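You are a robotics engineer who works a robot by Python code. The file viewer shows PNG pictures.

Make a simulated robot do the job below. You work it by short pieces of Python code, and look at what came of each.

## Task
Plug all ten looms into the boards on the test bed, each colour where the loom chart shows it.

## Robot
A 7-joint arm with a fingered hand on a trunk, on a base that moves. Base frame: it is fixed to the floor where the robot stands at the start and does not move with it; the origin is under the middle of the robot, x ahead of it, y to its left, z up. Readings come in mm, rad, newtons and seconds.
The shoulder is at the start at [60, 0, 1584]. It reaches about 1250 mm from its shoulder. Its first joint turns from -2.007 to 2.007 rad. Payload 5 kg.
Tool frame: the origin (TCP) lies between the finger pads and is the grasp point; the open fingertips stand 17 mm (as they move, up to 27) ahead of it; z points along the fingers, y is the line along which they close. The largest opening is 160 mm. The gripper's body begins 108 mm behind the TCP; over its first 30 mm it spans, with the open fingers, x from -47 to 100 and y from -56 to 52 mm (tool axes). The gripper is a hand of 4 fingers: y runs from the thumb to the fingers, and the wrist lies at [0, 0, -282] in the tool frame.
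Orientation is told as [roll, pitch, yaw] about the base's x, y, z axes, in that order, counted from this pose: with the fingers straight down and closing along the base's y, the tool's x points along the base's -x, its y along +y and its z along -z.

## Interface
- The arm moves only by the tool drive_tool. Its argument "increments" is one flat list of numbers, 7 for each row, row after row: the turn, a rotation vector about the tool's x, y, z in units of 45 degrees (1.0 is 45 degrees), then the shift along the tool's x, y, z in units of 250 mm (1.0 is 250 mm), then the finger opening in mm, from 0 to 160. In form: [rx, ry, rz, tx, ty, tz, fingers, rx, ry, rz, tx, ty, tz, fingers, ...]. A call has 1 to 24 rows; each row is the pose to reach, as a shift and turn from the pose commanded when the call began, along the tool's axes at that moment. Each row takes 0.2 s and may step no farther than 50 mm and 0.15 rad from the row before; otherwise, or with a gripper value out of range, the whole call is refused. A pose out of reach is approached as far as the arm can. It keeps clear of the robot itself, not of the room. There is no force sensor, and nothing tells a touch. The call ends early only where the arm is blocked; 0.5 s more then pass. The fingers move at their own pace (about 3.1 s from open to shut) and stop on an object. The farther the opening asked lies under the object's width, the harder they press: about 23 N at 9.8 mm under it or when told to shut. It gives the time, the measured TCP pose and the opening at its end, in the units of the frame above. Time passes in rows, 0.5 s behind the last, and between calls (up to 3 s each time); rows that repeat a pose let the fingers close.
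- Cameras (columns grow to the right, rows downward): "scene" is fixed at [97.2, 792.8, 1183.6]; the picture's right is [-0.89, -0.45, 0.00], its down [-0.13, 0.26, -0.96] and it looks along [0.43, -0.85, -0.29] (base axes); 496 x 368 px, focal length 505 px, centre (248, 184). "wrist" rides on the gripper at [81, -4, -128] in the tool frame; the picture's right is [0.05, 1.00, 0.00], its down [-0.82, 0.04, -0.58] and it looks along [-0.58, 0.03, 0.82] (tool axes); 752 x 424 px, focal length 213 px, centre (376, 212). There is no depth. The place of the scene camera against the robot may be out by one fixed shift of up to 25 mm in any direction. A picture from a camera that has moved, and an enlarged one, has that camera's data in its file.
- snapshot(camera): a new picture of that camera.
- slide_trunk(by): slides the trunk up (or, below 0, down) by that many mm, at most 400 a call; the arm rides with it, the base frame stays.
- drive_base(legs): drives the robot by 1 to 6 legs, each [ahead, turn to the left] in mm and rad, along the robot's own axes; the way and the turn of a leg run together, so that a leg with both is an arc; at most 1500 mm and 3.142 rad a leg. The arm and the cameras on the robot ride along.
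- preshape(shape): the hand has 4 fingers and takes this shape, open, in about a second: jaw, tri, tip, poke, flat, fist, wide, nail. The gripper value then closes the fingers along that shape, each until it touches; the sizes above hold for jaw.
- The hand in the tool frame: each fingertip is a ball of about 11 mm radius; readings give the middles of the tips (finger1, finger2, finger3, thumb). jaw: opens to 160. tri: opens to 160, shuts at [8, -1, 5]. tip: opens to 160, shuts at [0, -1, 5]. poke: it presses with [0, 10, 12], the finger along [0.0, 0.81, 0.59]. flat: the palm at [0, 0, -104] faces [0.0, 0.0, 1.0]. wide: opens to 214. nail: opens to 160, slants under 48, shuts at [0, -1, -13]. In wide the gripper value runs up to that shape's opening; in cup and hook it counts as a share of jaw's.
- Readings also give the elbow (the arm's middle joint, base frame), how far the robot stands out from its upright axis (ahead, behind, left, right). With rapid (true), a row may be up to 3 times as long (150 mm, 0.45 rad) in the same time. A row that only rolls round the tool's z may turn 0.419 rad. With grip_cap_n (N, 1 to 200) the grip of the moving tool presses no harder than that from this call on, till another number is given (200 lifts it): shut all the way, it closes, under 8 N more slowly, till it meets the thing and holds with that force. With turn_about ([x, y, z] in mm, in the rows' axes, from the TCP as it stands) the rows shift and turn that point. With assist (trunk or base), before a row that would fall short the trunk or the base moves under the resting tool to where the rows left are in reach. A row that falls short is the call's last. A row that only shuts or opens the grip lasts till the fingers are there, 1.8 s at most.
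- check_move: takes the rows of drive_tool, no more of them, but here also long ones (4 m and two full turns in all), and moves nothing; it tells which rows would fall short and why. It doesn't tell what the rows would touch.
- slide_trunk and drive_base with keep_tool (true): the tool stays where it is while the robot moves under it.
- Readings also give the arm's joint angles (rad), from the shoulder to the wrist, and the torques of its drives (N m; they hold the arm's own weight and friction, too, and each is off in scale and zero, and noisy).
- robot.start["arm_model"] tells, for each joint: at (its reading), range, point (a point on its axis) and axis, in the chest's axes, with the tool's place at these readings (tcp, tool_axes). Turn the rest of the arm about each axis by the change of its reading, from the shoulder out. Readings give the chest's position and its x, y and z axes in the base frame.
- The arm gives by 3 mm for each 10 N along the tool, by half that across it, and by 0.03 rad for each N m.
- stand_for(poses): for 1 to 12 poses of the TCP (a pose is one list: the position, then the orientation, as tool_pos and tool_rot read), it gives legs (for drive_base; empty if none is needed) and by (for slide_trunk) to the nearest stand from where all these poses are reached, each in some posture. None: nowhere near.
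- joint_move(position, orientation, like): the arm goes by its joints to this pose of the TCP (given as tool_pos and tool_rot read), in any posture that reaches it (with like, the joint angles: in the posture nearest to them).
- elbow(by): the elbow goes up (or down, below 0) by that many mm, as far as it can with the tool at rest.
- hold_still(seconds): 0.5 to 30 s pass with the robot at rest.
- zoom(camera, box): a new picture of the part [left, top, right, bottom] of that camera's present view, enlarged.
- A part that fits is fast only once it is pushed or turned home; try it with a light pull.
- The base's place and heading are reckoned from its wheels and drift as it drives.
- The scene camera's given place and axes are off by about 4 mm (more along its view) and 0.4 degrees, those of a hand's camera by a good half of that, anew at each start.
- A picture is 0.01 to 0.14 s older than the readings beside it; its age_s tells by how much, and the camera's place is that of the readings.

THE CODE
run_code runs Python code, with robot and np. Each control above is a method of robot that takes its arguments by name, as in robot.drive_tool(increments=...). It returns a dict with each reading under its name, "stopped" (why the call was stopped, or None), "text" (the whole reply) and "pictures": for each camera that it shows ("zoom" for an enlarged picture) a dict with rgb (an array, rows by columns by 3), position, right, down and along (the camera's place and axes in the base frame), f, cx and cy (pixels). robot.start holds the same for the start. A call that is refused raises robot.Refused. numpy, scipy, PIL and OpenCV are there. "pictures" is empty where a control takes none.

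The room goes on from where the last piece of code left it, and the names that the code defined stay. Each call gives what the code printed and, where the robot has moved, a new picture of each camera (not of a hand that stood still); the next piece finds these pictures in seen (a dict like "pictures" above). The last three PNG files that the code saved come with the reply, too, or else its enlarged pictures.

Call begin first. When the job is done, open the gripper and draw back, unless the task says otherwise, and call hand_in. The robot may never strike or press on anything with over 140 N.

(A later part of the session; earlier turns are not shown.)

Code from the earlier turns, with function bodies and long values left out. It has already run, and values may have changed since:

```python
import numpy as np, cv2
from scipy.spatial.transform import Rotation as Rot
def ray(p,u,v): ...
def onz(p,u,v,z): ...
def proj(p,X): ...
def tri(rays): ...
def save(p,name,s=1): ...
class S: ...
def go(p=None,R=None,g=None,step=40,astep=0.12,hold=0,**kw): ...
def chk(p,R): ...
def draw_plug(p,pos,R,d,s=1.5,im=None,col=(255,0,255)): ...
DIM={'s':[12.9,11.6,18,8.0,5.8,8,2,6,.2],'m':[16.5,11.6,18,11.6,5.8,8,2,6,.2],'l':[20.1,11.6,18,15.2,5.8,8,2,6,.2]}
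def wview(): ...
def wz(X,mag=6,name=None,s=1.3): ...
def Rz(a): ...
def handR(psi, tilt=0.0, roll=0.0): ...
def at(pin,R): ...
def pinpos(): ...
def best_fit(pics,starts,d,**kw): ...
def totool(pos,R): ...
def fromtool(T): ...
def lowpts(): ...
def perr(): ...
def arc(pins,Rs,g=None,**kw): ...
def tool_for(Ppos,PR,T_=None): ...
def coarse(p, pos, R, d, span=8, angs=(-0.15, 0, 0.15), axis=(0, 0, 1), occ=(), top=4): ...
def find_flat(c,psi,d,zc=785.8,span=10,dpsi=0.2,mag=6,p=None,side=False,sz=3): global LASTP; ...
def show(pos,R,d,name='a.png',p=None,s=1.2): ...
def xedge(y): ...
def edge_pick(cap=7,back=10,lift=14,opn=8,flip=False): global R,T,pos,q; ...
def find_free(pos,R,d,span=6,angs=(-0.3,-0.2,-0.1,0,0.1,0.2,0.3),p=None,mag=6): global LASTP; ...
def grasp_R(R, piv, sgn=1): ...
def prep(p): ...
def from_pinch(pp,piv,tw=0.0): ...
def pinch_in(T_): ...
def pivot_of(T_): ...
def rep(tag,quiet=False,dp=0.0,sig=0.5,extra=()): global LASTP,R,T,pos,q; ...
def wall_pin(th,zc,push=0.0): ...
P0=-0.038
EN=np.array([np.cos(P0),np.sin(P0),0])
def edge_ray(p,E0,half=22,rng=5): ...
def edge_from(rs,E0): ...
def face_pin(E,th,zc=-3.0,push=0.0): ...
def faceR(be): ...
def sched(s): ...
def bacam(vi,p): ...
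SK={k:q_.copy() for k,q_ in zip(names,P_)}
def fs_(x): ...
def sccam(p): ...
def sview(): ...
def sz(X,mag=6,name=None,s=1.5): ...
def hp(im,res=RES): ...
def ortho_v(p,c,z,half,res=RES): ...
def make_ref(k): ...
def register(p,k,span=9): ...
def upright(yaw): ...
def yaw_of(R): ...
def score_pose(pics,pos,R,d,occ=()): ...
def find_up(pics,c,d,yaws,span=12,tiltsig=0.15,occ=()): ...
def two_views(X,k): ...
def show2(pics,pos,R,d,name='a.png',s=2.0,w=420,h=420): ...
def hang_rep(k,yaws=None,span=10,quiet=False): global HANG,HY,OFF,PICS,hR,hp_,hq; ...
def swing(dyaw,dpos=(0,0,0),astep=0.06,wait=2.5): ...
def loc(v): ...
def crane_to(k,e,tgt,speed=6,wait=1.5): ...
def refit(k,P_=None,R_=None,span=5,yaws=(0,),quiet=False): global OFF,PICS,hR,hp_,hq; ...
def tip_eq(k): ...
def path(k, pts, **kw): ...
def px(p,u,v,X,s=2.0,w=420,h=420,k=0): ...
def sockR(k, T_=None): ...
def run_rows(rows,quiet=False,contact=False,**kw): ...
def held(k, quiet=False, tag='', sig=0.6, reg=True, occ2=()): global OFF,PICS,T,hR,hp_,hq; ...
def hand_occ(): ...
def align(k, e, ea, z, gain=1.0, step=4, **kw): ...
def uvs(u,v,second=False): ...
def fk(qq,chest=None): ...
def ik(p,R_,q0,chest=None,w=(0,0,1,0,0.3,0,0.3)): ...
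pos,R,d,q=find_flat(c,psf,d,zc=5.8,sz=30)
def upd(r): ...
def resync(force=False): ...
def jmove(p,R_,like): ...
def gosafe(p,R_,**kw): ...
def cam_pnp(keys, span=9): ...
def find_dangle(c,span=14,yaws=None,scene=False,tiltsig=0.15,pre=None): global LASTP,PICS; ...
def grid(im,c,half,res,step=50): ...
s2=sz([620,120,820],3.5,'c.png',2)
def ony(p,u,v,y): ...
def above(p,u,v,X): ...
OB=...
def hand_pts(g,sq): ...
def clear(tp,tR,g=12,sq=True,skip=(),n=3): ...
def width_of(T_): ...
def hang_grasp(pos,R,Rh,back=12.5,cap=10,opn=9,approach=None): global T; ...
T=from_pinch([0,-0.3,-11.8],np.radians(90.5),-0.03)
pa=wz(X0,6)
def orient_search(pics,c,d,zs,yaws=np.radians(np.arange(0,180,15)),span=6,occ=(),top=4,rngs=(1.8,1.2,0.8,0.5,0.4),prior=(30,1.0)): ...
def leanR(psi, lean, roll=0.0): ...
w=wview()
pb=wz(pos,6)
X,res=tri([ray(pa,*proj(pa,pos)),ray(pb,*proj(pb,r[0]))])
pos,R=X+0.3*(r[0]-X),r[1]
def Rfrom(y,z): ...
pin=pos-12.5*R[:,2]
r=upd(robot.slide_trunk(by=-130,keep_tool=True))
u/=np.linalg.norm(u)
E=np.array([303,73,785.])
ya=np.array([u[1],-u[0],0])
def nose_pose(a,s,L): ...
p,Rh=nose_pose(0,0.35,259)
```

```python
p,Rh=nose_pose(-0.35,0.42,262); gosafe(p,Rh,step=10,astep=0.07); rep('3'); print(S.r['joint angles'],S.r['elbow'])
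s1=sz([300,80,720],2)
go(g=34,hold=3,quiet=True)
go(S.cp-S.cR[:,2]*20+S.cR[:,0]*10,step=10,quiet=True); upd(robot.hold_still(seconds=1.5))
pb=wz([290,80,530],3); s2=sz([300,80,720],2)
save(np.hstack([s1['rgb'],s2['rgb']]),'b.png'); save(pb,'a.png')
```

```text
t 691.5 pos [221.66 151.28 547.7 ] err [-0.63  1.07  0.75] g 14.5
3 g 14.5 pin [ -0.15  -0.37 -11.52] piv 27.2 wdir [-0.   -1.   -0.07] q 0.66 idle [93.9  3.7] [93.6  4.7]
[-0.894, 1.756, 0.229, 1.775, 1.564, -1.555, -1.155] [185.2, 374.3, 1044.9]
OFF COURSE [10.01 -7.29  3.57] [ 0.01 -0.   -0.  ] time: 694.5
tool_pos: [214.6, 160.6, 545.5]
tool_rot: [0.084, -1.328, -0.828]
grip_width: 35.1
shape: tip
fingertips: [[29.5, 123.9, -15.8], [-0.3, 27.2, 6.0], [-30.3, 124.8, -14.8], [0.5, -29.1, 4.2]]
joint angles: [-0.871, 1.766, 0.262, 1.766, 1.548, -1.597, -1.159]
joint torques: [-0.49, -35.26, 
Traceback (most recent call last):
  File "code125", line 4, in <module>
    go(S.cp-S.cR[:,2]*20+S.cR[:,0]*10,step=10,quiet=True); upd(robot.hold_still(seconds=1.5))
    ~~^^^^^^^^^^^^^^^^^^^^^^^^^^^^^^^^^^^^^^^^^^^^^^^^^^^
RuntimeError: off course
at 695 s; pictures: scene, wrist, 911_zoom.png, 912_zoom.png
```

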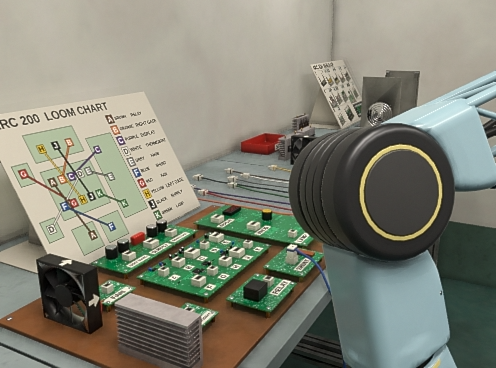

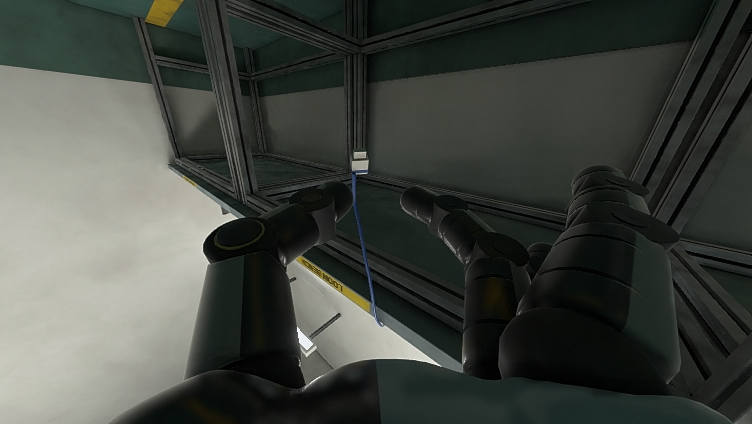

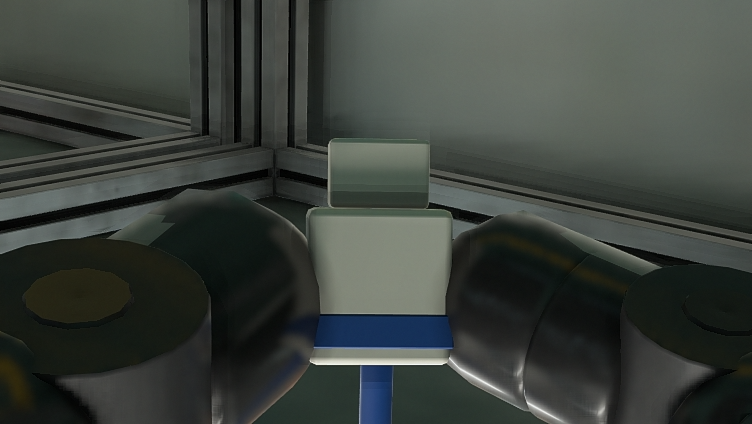

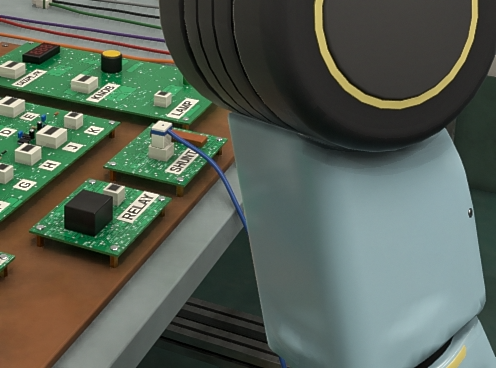

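```python
print(S.r['text']); r=upd(robot.hold_still(seconds=1.0)); print(perr()); resync(True)
o,dd=ray(wview(),360,163); print([ (o+dd*t).round() for t in (200,230,260)])
pb=wz(o+dd*230,6); save(pb,'a.png',1.2)
```

```text
time: 694.5
tool_pos: [214.6, 160.6, 545.5]
tool_rot: [0.084, -1.328, -0.828]
grip_width: 35.1
shape: tip
fingertips: [[29.5, 123.9, -15.8], [-0.3, 27.2, 6.0], [-30.3, 124.8, -14.8], [0.5, -29.1, 4.2]]
joint angles: [-0.871, 1.766, 0.262, 1.766, 1.548, -1.597, -1.159]
joint torques: [-0.49, -35.26, 4.19, 4.86, 0.19, -2.21, 0.81]
elbow: [189.9, 368.8, 1038.7]
out of reach, approached as far as the arm can: row 2 (row 2: the arm would meet the robot's body; short by 4.0 mm and 0.0 rad)
joints allow a turn about the tool's z of: [4.189, -0.873]
trunk travel left (down, up): [-532.0, 458.0]
robot x, y, heading: [-183.6, 3.3, -0.026]
stands out: [480.0, 310.0, 461.0, 350.0]
chest position: [-178.7, 0.2, 1177.4]
chest axes: [[0.9997, -0.023, -0.0001], [0.023, 0.9997, -0.0003], [0.0001, 0.0003, 1.0]]
(array([10.01, -7.39,  3.57]), array([ 0.01, -0.  , -0.  ]))
resync [10.01 -7.39  3.57] [ 7.44 -0.52 -1.64]
[array([248., 108., 526.]), array([268.,  86., 531.]), array([289.,  65., 535.])]
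at 698 s; pictures: scene, wrist, a.png
```

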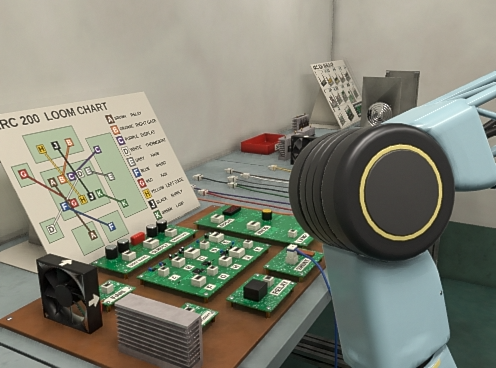

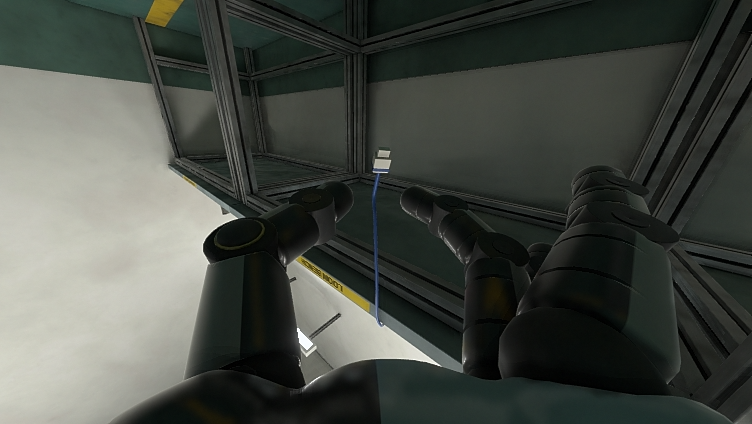

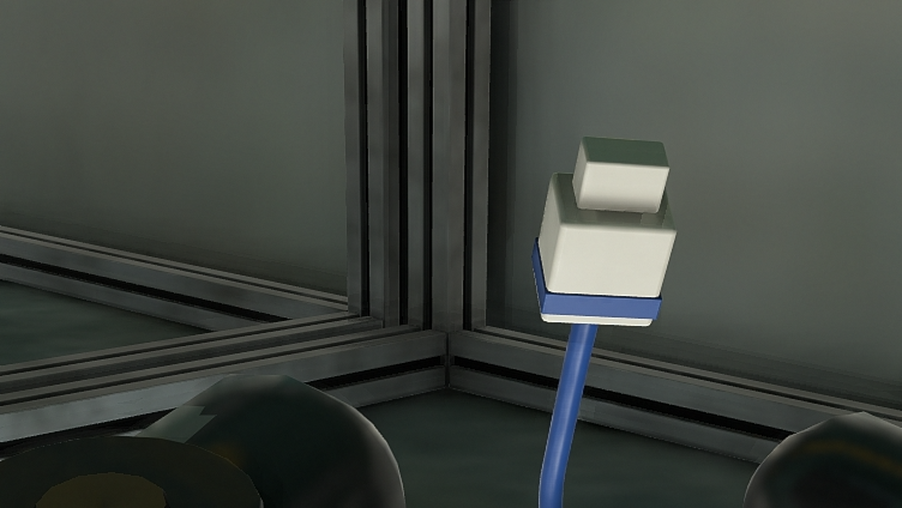

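```python
pb=wz(o+dd*230,6); o2,d2=ray(wview(),383,161); c=o2+d2*230; pb=wz(c,6)
zs=[(a,b,-1) for a,b in ((-0.6,0.6),(-0.4,0.5),(-0.25,0.35),(-0.1,0.2))]
r=orient_search([pb],c,d,zs,yaws=np.radians([-60,-45,-30]),span=14,prior=(60,1.0)); print(r[0],r[1],r[3]); save(draw_plug(pb,r[0],r[1],d),'a.png')
```

```text
[277.7  109.09 521.15] [[-0.54  0.8  -0.27]
 [ 0.67  0.6   0.43]
 [ 0.51  0.05 -0.86]] 0.8623487162816373
at 698 s; pictures: a.png
```

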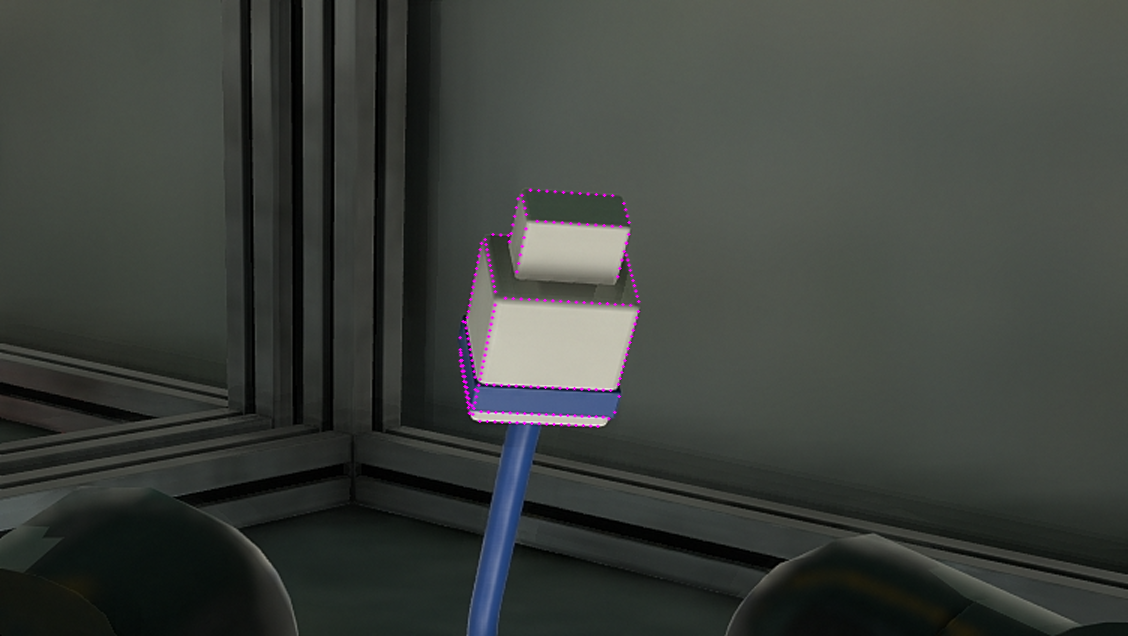

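```python
pos,R=r[0],r[1]
Rh=Rfrom(R[:,1],[0.3,-0.2,-1]); pin=pos-12.5*R[:,2]+Rh[:,0]*50-Rh[:,2]*30
print(pin,clear(at(pin,Rh),Rh,26,False))
gosafe(at(pin,Rh),Rh,g=26,step=15,astep=0.1); print(S.r['joint angles'],S.r['elbow'])
def refind(span=12,angs=(0,),mag=6):
    global LASTP
    pb=wz(pos,mag); LASTP=pb
    st=coarse(pb,pos,R,d,span,angs,occ=hand_occ())
    r=best_fit([pb],[c_[1:] for c_ in st],d,occ=hand_occ()); print('plug',r[0],'nose',r[1][:,2],'width',r[1][:,1],'q %.2f'%r[3]); return r[0],r[1],r[3]
for i in range(3):
    pos,R,q=refind(16); upd(robot.hold_still(seconds=0.7))
show(pos,R,d)
```

```text
[246.49 148.95 544.27] [(48.5, 'palm', 'bench'), (56.4, 'idle-30', 'beam'), (86.5, 'wrist', 'bed')]
t 701.1 pos [244.16 149.6  548.9 ] err [-1.2 -0.5 -0.1] g 24.9
[-0.281, 1.372, 0.314, 2.19, 0.892, -0.813, -1.1] [359.1, 135.5, 1234.2]
plug [277.53 110.24 521.61] nose [-0.27  0.43 -0.86] width [0.8  0.6  0.05] q 0.77
plug [277.42 110.84 521.23] nose [-0.27  0.43 -0.86] width [0.8  0.6  0.05] q 0.76
plug [277.43 110.83 521.25] nose [-0.27  0.43 -0.86] width [0.8  0.6  0.05] q 0.76
at 703 s; pictures: scene, wrist, a.png
```

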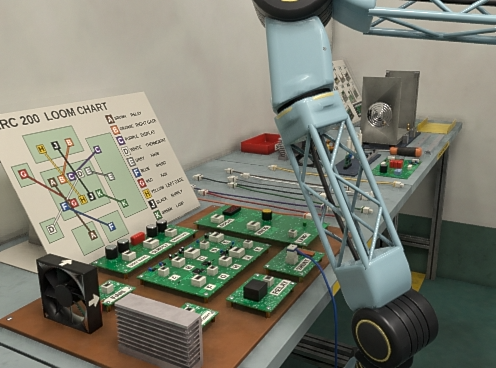

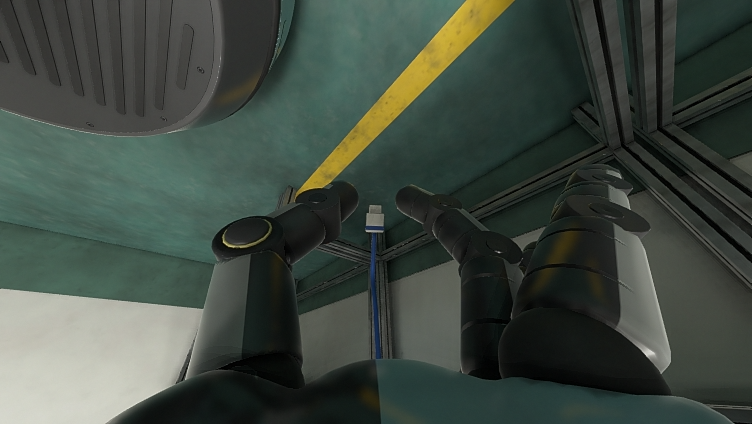

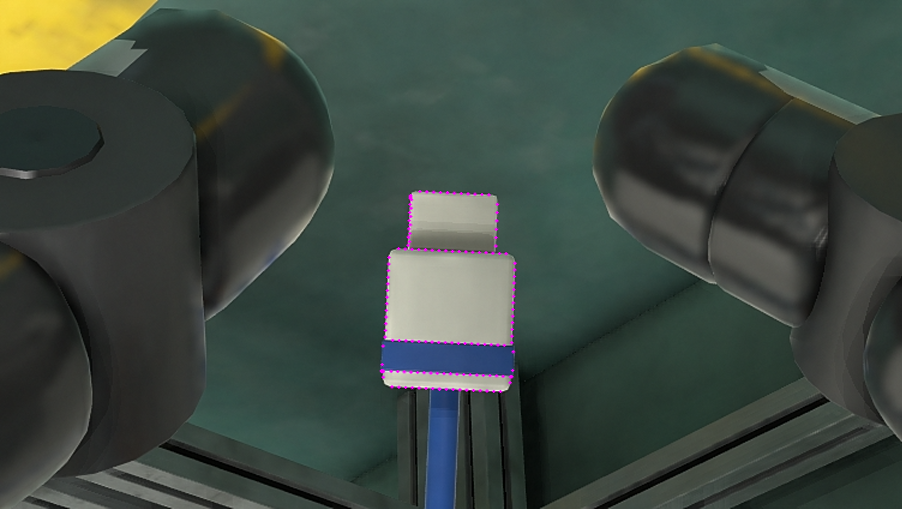

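```python
src='''
def Rfrom(y,z):
    y=np.array(y,float);y/=np.linalg.norm(y); z=np.array(z,float); z=z-y*(z@y); z/=np.linalg.norm(z); return np.stack([np.cross(y,z),y,z],1)
def canon(R_,Rh):
    # same plug pose, flipped about its nose axis so that its pinched axis points along tool y
    i=1 if abs(Rh[:,1]@R_[:,1])>0.7 else 0
    return R_ if R_[:,i]@Rh[:,1]>0 else R_@Rz(np.pi)
def refit(pos,R,span=6,angs=(0,),mag=6,quiet=False):
    global LASTP
    pb=wz(pos,mag); LASTP=pb
    st=coarse(pb,pos,R,d,span,angs,occ=hand_occ())
    r=best_fit([pb],[c_[1:] for c_ in st[:2]]+[(pos,R)],d,occ=hand_occ(),rngs=(1.5,1,0.6,0.4,0.3),prior=(4,0.3))
    if not quiet: print('plug',r[0],'nose',r[1][:,2],'width',r[1][:,1],'q %.2f'%r[3])
    return r[0],r[1],r[3]
def grasp(pos,R,Rh,back=12.5,bias=0.0,cap=10,opn=9,approach=None):
    # bias: pinch toward the camera-side face of the plug
    global T
    R=canon(R,Rh); wd=d[0] if abs(Rh[:,1]@R[:,1])>0.7 else d[1]
    def pinof(pos,R):
        sx=np.cross(Rh[:,1],R[:,2]); return pos-back*R[:,2]+bias*sx/np.linalg.norm(sx)
    pin=pinof(pos,R); c1=clear(at(pin,Rh),Rh,wd+opn,False,n=2); c2=clear(at(pin,Rh),Rh,wd-2,True,n=2); print('clear',c1,c2)
    ap=Rh[:,0]*16-Rh[:,2]*6 if approach is None else np.array(approach,float)
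    gosafe(at(pin+ap,Rh),Rh,g=wd+opn,step=8,astep=0.08,hold=2,quiet=True)
    pos,R,q_=refit(pos,R,8); assert q_>0.5
    go(at(pinof(pos,R),Rh),Rh,step=3,quiet=True)
    for it in range(2):
        p2,R2,q_=refit(pos,R,4,quiet=True); e=pinof(p2,R2)-pinpos(); print('around',pinch_in(totool(p2,R2)),round(q_,2))
        if q_<0.55: break
        pos,R=p2,R2
        if np.linalg.norm(e)>0.3: go(at(pinof(pos,R),Rh),Rh,step=3,quiet=True)
        if np.linalg.norm(e)<1.2: break
    T=totool(pos,R); go(g=0,hold=5,grip_cap_n=cap,quiet=True); rep('closed',sig=1.0)
'''
open('/workdir/runs/start0/h18.py','w').write(src); exec(src)
Rh=Rfrom([0.8,0.6,0.11],[0.2,-0.08,-1]); print(Rh.round(2),np.degrees(pivot_of((None,Rh.T@R))),clear(at(pos-13*R[:,2],Rh),Rh,26,False))
grasp(pos,R,Rh,back=13.5,bias=-1.3,cap=10)
show(pos,R,d)
```

```text
[[-0.57  0.8   0.19]
 [ 0.8   0.6  -0.08]
 [-0.18  0.11 -0.98]] 48.944995737105074 [(9.6, 'wrist', 'bench'), (21.4, 'palm', 'beam'), (43.9, 'wrist', 'bed')]
clear [(8.8, 'wrist', 'bench'), (20.5, 'palm', 'beam')] [(8.8, 'wrist', 'bench'), (20.5, 'palm', 'beam')]
plug [279.39 109.05 521.77] nose [-0.27  0.43 -0.86] width [0.81 0.59 0.04] q 0.79
around [  5.06  -2.81 -13.23] 0.39
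closed g 11.6 pin [ -1.24  -1.55 -13.46] piv 83.8 wdir [0.08 1.   0.04] q 0.37 idle [108.7  -1.2] [97.6  2.8]
at 709 s; pictures: scene, wrist, a.png
```

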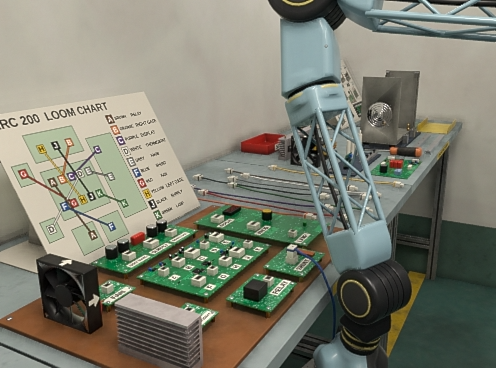

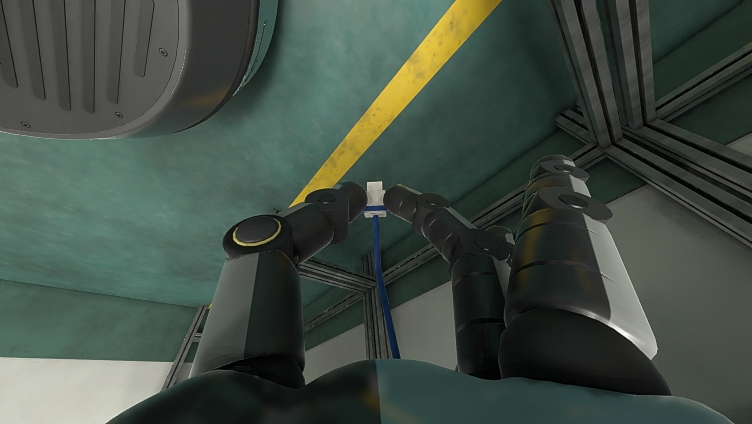

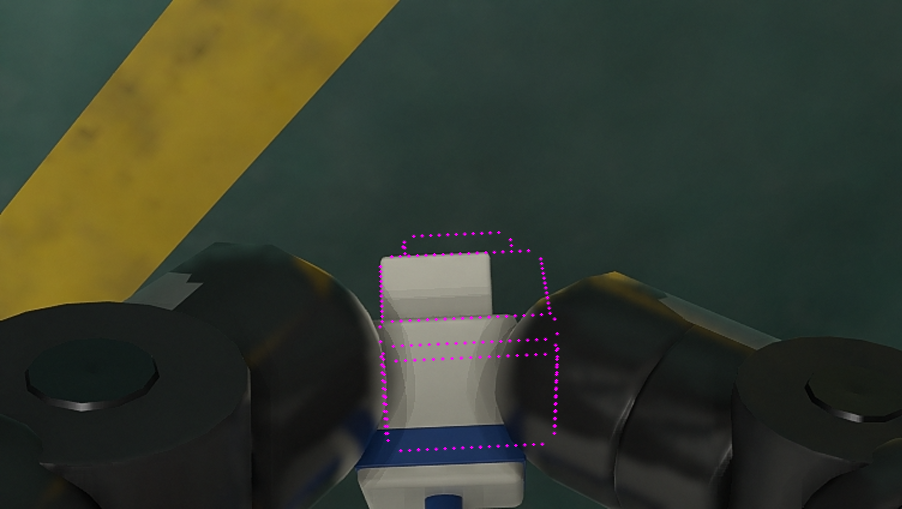

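```python
go(g=27,hold=4,quiet=True); upd(robot.hold_still(seconds=1.0))
pos=np.array([279.4,109,521.8]); R=canon(r[1],S.cR)
pos,R,q=refit(pos,R,14,[Rot.from_rotvec(S.cR[:,1]*a).as_matrix()@R for a in (-0.2,-0.1,0,0.1,0.2)]); T=totool(pos,R); print(pinch_in(T),np.degrees(pivot_of(T))); show(pos,R,d)
```

```text
plug [289.3  103.34 520.47] nose [-0.25  0.43 -0.87] width [0.8  0.6  0.06] q 0.77
[ 8.37 -4.22 -9.65] 49.99059618219929
at 713 s; pictures: scene, wrist, a.png
```

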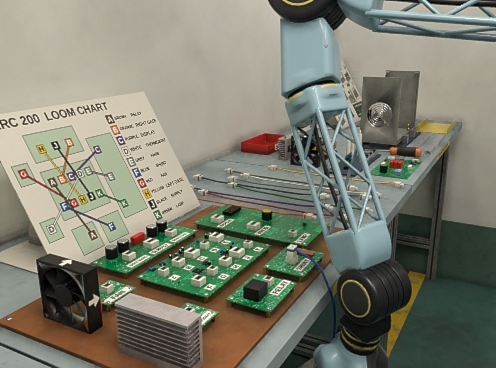

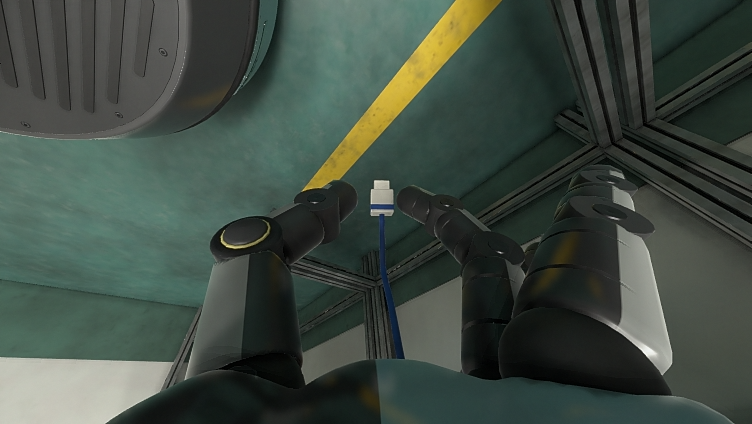

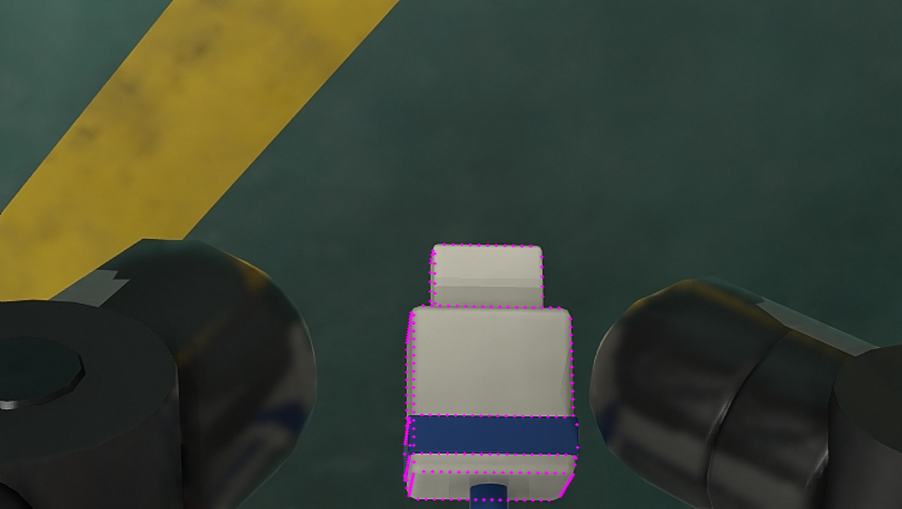

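```python
Rh=Rfrom([0.8,0.6,0.08],[0.30,-0.22,-1]); pin=pinpos()+Rh[:,0]*8
go(at(pin,Rh),Rh,step=5,astep=0.05,hold=4,quiet=True); upd(robot.hold_still(seconds=1.0))
pos,R,q=refit(pos,R,14); 
grasp(pos,R,Rh,back=13.5,bias=-1.5,cap=10,opn=10,approach=Rh[:,0]*6); show(pos,R,d)
```

```text
plug [283.98 108.84 519.55] nose [-0.25  0.43 -0.87] width [0.81 0.59 0.06] q 0.73
clear [(18.7, 'wrist', 'bench'), (26.0, 'palm', 'beam')] [(18.7, 'wrist', 'bench'), (26.0, 'palm', 'beam')]
plug [284.29 108.36 520.77] nose [-0.25  0.43 -0.87] width [0.81 0.58 0.06] q 0.72
around [ -1.73   0.66 -14.94] 0.71
around [ -1.36  -0.58 -12.91] 0.72
closed g 12.7 pin [ -1.72  -0.12 -12.85] piv 41.1 wdir [-0.01  1.    0.04] q 0.81 idle [99.1  2.8] [97.1  2.8]
at 721 s; pictures: scene, wrist, a.png
```

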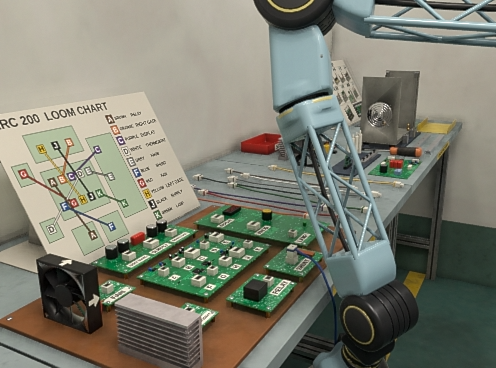

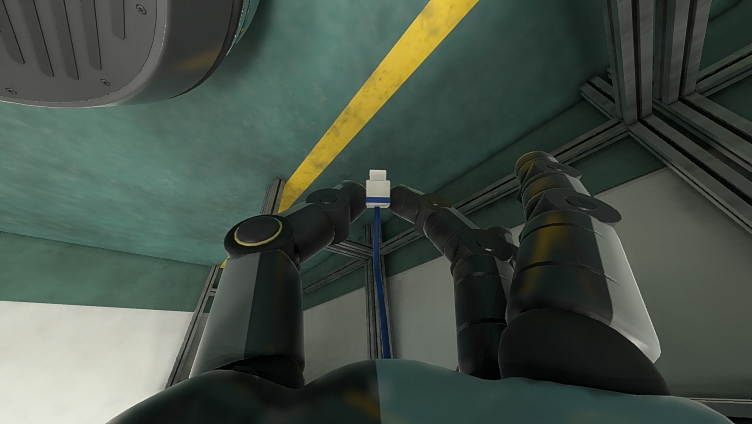

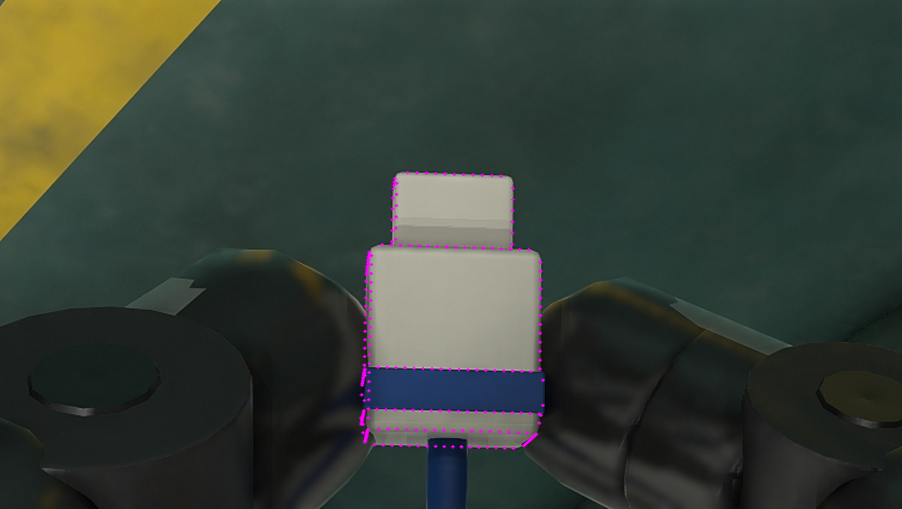

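```python
Rh=handR(np.radians(150),-0.15); gosafe(at([215,130,590],Rh),Rh,step=15,astep=0.08,quiet=True); print(clear(S.cp+[0,0,180],S.cR),S.r['joint angles'])
r=upd(robot.slide_trunk(by=300)); print(r['stopped'],r['chest position']); resync(True); rep('up'); print(pinpos())
sz([330,100,800],1.6,'a.png')
```

```text
[(12.0, 'idle-30', 'bench'), (39.2, 'idle-30', 'bed'), (43.3, 'idle-30', 'beam')] [-0.211, 1.23, 0.25, 2.363, 0.588, -0.642, -1.307]
None [-179.2, -0.4, 1469.4]
resync [  0.23  -0.07 301.96] [-1.   -1.73  3.97]
up g 12.5 pin [ -1.69  -0.16 -12.88] piv 40.7 wdir [-0.01  1.    0.05] q 0.84 idle [99.1  2.8] [93.9  4.6]
[215.13 129.85 891.47]
at 728 s; pictures: scene, wrist, a.png
```

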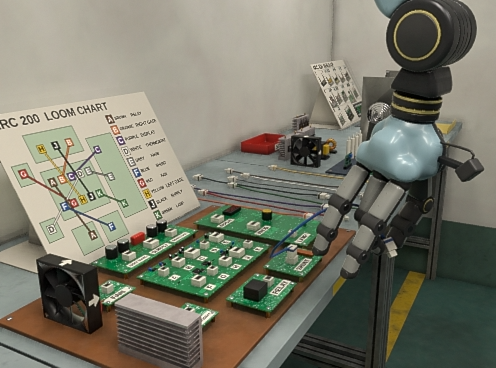

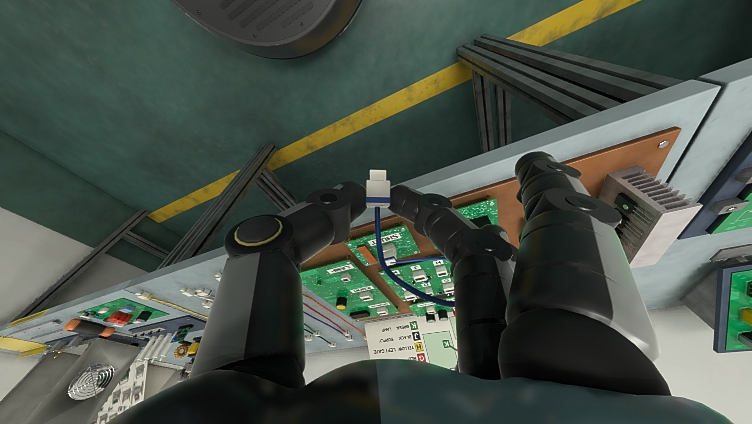

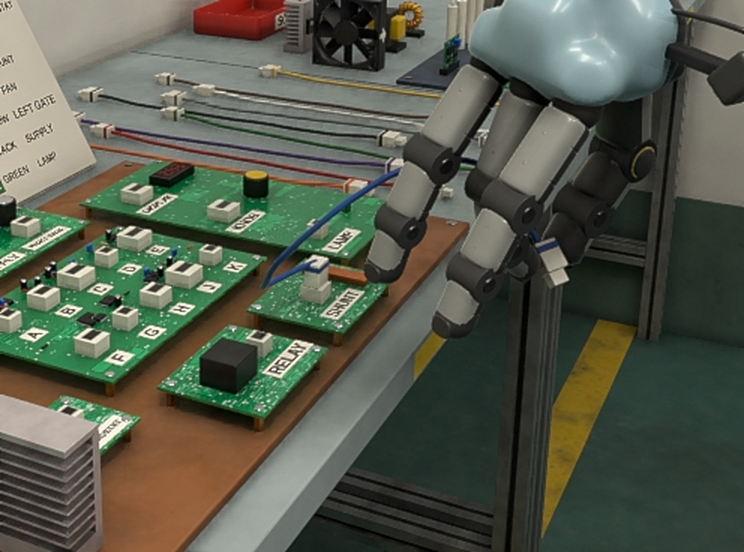

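```python
Rh=handR(np.pi+P0,-0.1)
gosafe(at([300,150,1060],Rh),Rh,step=20,quiet=True); a=sz([400,130,930],1.7)
gosafe(at([510,207,1000],Rh),Rh,step=20,quiet=True); b=sz([450,170,900],1.7); rep('over')
save(np.hstack([a['rgb'],b['rgb']]),'a.png',1.4); print(S.r['joint angles'],S.r['chest position'])
```

```text
over g 12.5 pin [ -1.6   -0.18 -12.91] piv 37.8 wdir [-0.01  1.    0.06] q 0.80 idle [99.1  2.8] [93.9  4.6]
[-0.527, 1.012, -0.206, 1.808, 0.515, 0.276, -1.628] [-180.7, -0.7, 1471.9]
at 734 s; pictures: scene, wrist, a.png
```

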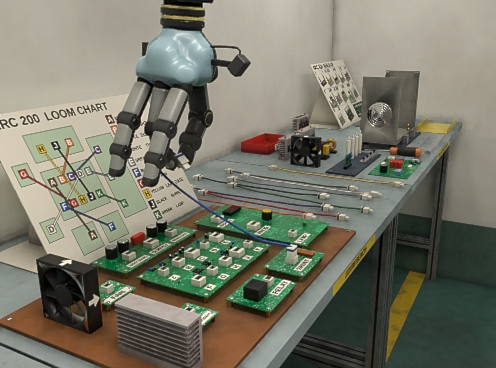

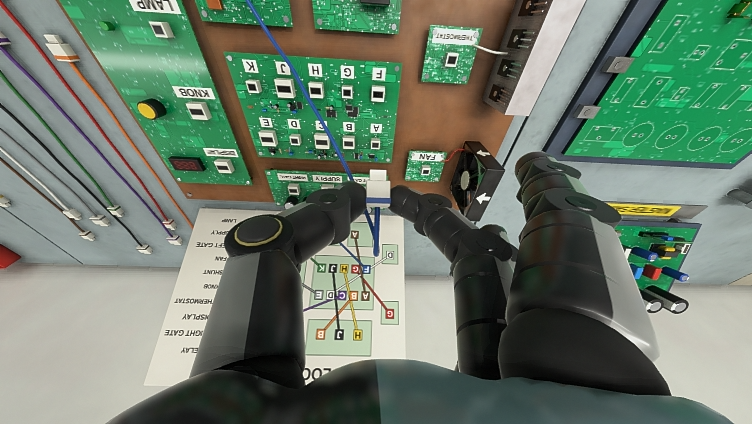

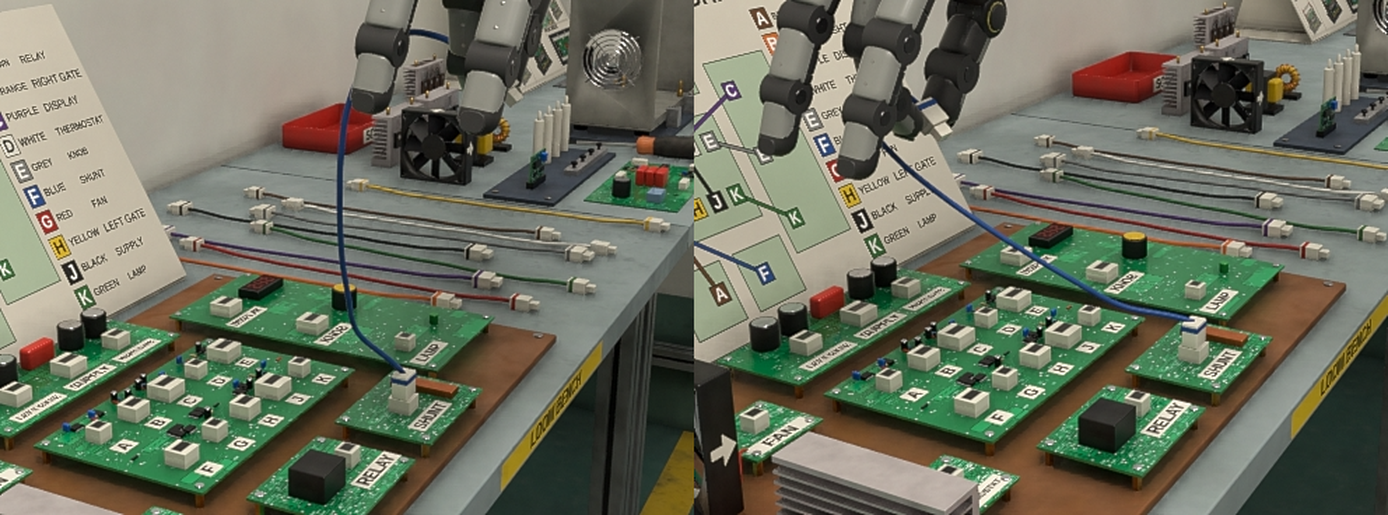

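```python
Rh=handR(np.pi+P0,0.0)
gosafe(at([512,206,870],Rh),Rh,step=15,quiet=True); rep('low'); print(S.r['joint angles'])
sz([480,170,850],2.4,'a.png',2)
```

```text
low g 12.5 pin [ -1.69  -0.2  -12.87] piv 39.2 wdir [-0.    1.    0.06] q 0.84 idle [99.1  2.8] [93.9  4.6]
[-0.48, 1.271, -0.176, 1.588, 0.541, 0.332, -1.648]
at 736 s; pictures: scene, wrist, a.png
```

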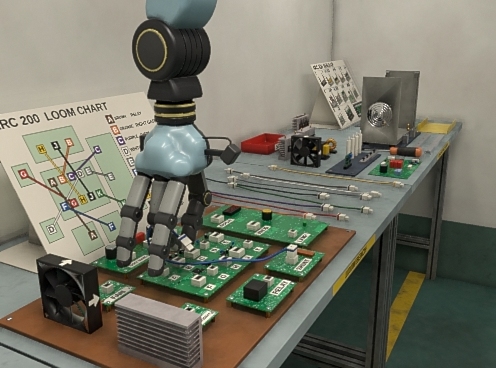

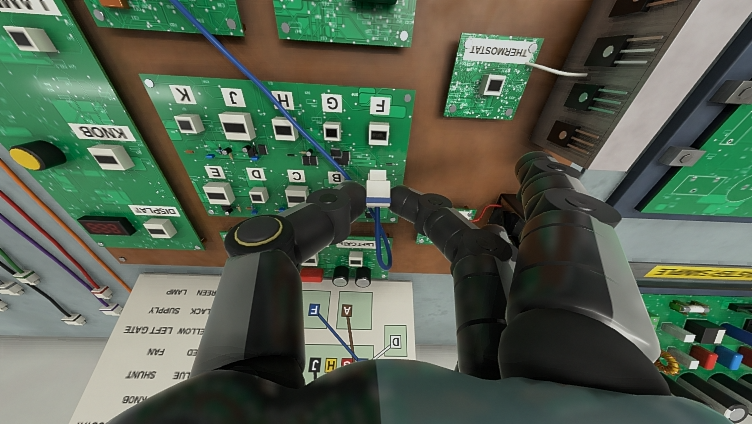

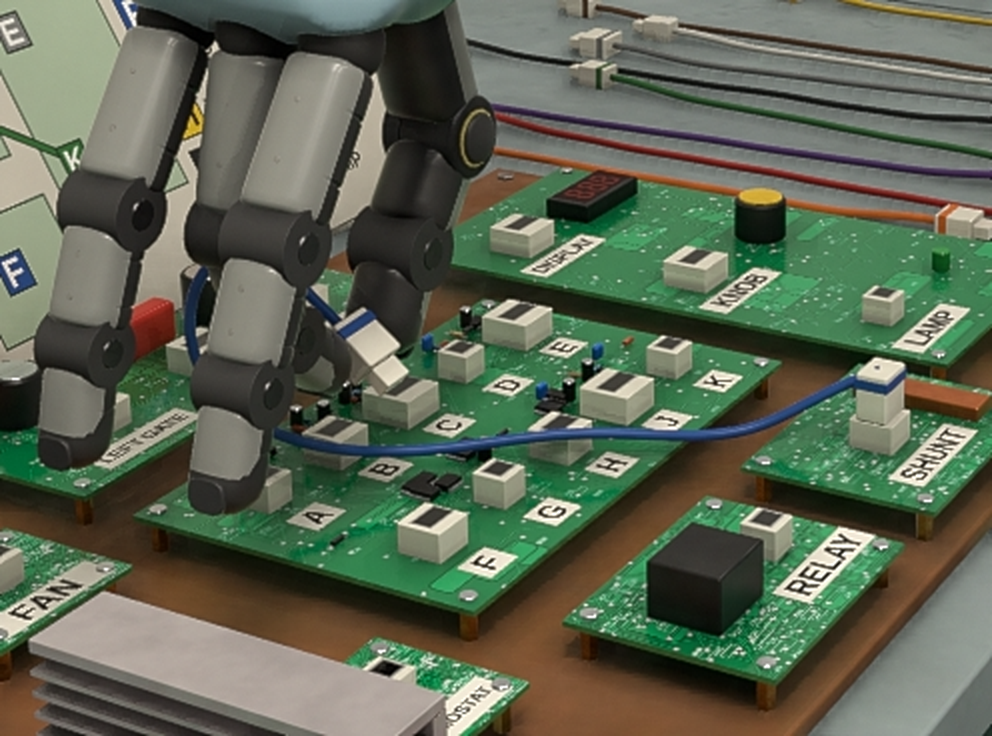

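```python
gosafe(at([480,206,930],S.cR),S.cR,step=15,quiet=True)
for ps in (2.1,1.05,0):
    Rh=handR(ps+P0,0.0); gosafe(at([470,206,930],Rh),Rh,step=15,astep=0.1,quiet=True)
    if ps>0: a=sz([450,170,880],2.2)
rep('turned'); print(S.r['joint angles'])
b=sz([450,170,880],2.2); save(np.hstack([a['rgb'],b['rgb']]),'a.png',1.4)
```

```text
turned g 12.5 pin [ -1.73  -0.21 -12.89] piv 39.0 wdir [-0.01  1.    0.06] q 0.91 idle [99.1  2.8] [93.9  4.6]
[-0.873, 1.279, -0.646, 1.77, 1.346, 0.634, 0.948]
at 746 s; pictures: scene, wrist, a.png
```

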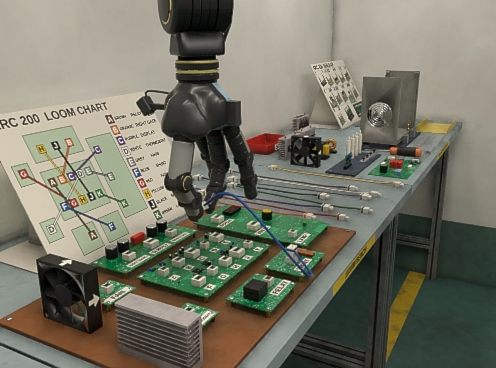

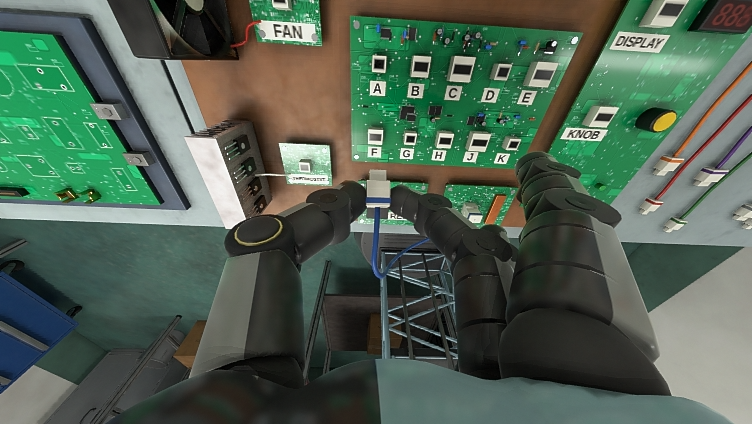

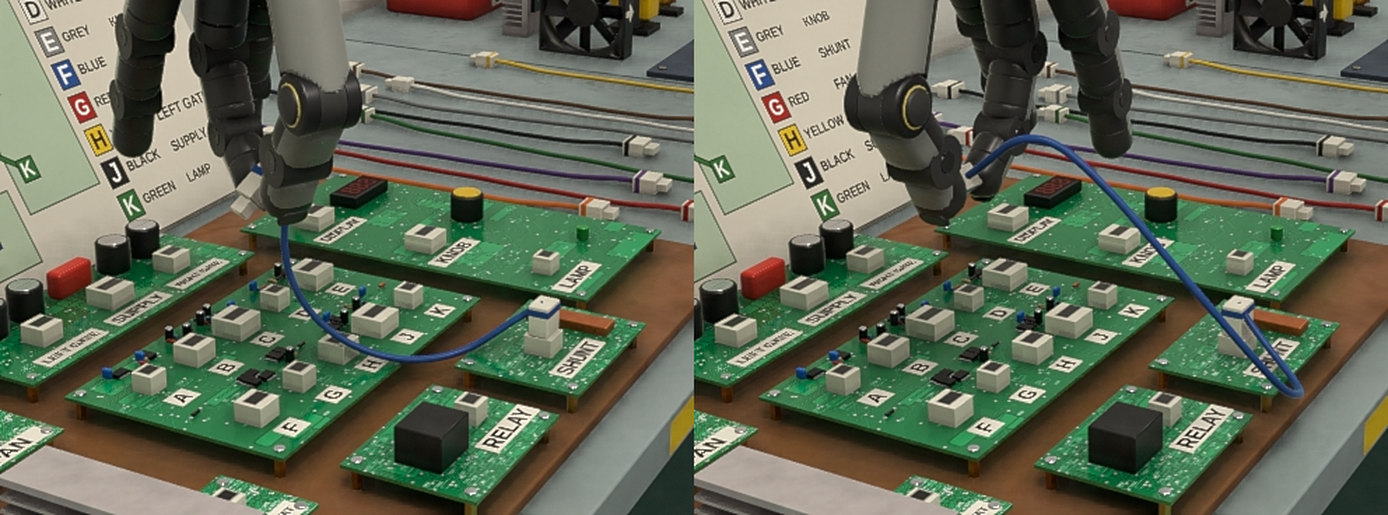

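```python
src='''
def level_R(psi,tilt=0.0):
    # hand pose at heading psi in which the pinched axis of the held plug is level and square to the bed
    i=1 if abs(T[1][1,1])>0.7 else 0
    a=T[1][:,i]*np.sign(T[1][1,i]); Rh=handR(psi,tilt); b=Rh@a; c=Rh[:,1]
    v=np.cross(b,c); return Rot.from_rotvec(v/np.linalg.norm(v)*np.arcsin(np.linalg.norm(v))).as_matrix()@Rh
def wall_pin(E,u,th,zc=-3.0,push=0.0):
    # pinch point for which the nose of the held plug, th below the level direction u, touches the wall under edge E
    pi_=pinch_in(T); i=1 if abs(T[1][1,1])>0.7 else 0; Rp=fromtool(T)[1]
    s=np.sign((Rp[:,1-i])@(u+[0,0,1.])); hn=(d[4] if i==1 else d[3])/2
    Lp=8-pi_[2]; h=hn-s*pi_[1-i]
    return E-u*(Lp*np.cos(th)+h*np.sin(th)-push)+np.array([0,0,zc+Lp*np.sin(th)-h*np.cos(th)])
def theta_of(u):
    n=fromtool(T)[1][:,2]; return np.arctan2(-n[2],n@u)
'''
open('/workdir/runs/start0/h19.py','w').write(src); exec(src); print(DIM)
k='F'; u=EN.copy(); Rh=level_R(P0); OFF=np.zeros(3)
E=SK[k]-u*d[0]/2
pin=wall_pin(E,u,np.radians(39),push=-4)
print(pin,clear(at(pin,Rh),Rh,13,True,n=5))
gosafe(at(pin+[0,0,14],Rh),Rh,step=10,quiet=True)
e,ea=held(k); show2(PICS,hp_,hR,d); print(S.r['joint angles'])
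```

```text
{'s': [12.9, 11.6, 18, 8.0, 5.8, 8, 2, 6, 0.2], 'm': [16.5, 11.6, 18, 11.6, 5.8, 8, 2, 6, 0.2], 'l': [20.1, 11.6, 18, 15.2, 5.8, 8, 2, 6, 0.2]}
[452.42 208.   818.2 ] [(2.3, 'idle+30', 'H'), (2.9, 'thnail', 'main'), (8.2, 'idle+30', 'J'), (12.2, 'idle+30', 'parts1'), (12.5, 'idle-30', 'shuntb')]
 tip [-11.87  -0.93   6.8 ] ang [ -1.6 -53.6  -0.7] q 0.61 pin [ -0.47  -0.38 -13.27] piv 36 OFF [-2.11  0.66  1.5 ] g 12.5
[-0.883, 1.457, -0.592, 1.662, 1.417, 0.553, 0.965]
at 748 s; pictures: scene, wrist, a.png
```

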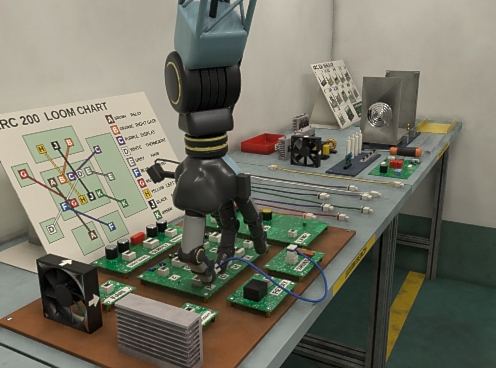

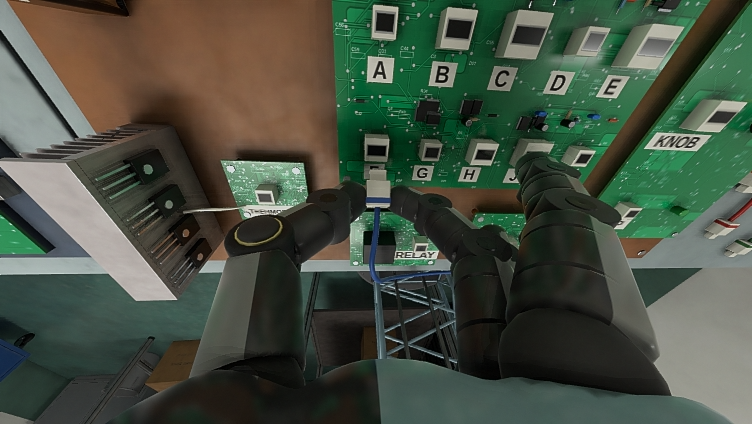

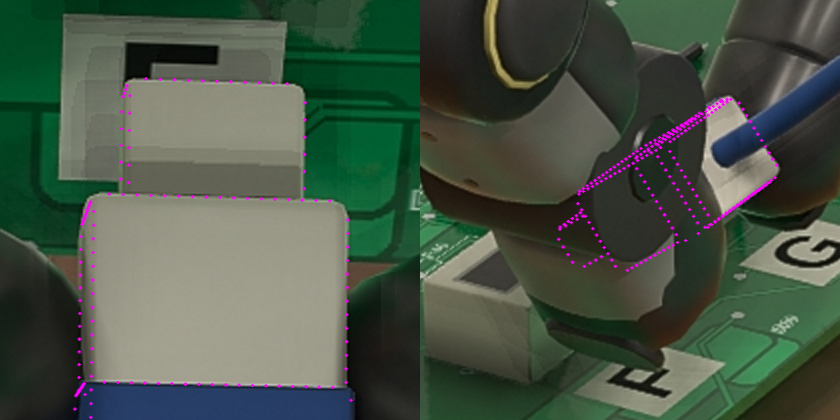

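```python
rep('pre'); 
E=SK[k]-u*d[0]/2+OFF; th=theta_of(u); print(np.degrees(th))
go(at(wall_pin(E,u,th,-2.3,push=-2),Rh),Rh,step=4,quiet=True,grip_cap_n=7)
for t in (50,62,74):
    th0=theta_of(u); ths=np.linspace(th0,np.radians(t),4)[1:]
    arc([wall_pin(E,u,x,-2.3,push=1.0) for x in ths],[Rh]*3,quiet=True,contact=True)
    rep('%d'%t,dp=np.radians(t)-th0-0.05); print('   th %.1f'%np.degrees(theta_of(u)),perr()[0])
show(pos,R,d); sz(SK[k]+[-10,0,8],5,'b.png')
```

```text
pre g 12.5 pin [ -1.28  -0.24 -12.98] piv 39.0 wdir [-0.01  1.    0.06] q 0.87 idle [99.1  2.8] [93.9  4.6]
39.008179298590754
50 g 13.0 pin [ -0.98  -0.29 -12.68] piv 50.3 wdir [-0.01  1.    0.07] q 0.81 idle [94.7  4.7] [93.9  4.6]
   th 50.3 [-1.8  -0.84  0.58]
62 g 13.0 pin [ -1.    -0.25 -12.32] piv 62.6 wdir [-0.01  1.    0.06] q 0.88 idle [94.7  4.7] [93.9  4.6]
   th 62.6 [-0.96 -0.42 -0.57]
74 g 13.0 pin [ -1.05  -0.28 -11.97] piv 74.7 wdir [-0.01  1.    0.07] q 0.80 idle [94.7  4.7] [93.9  4.6]
   th 74.7 [-1.44 -1.59  0.71]
at 752 s; pictures: scene, wrist, a.png, b.png
```

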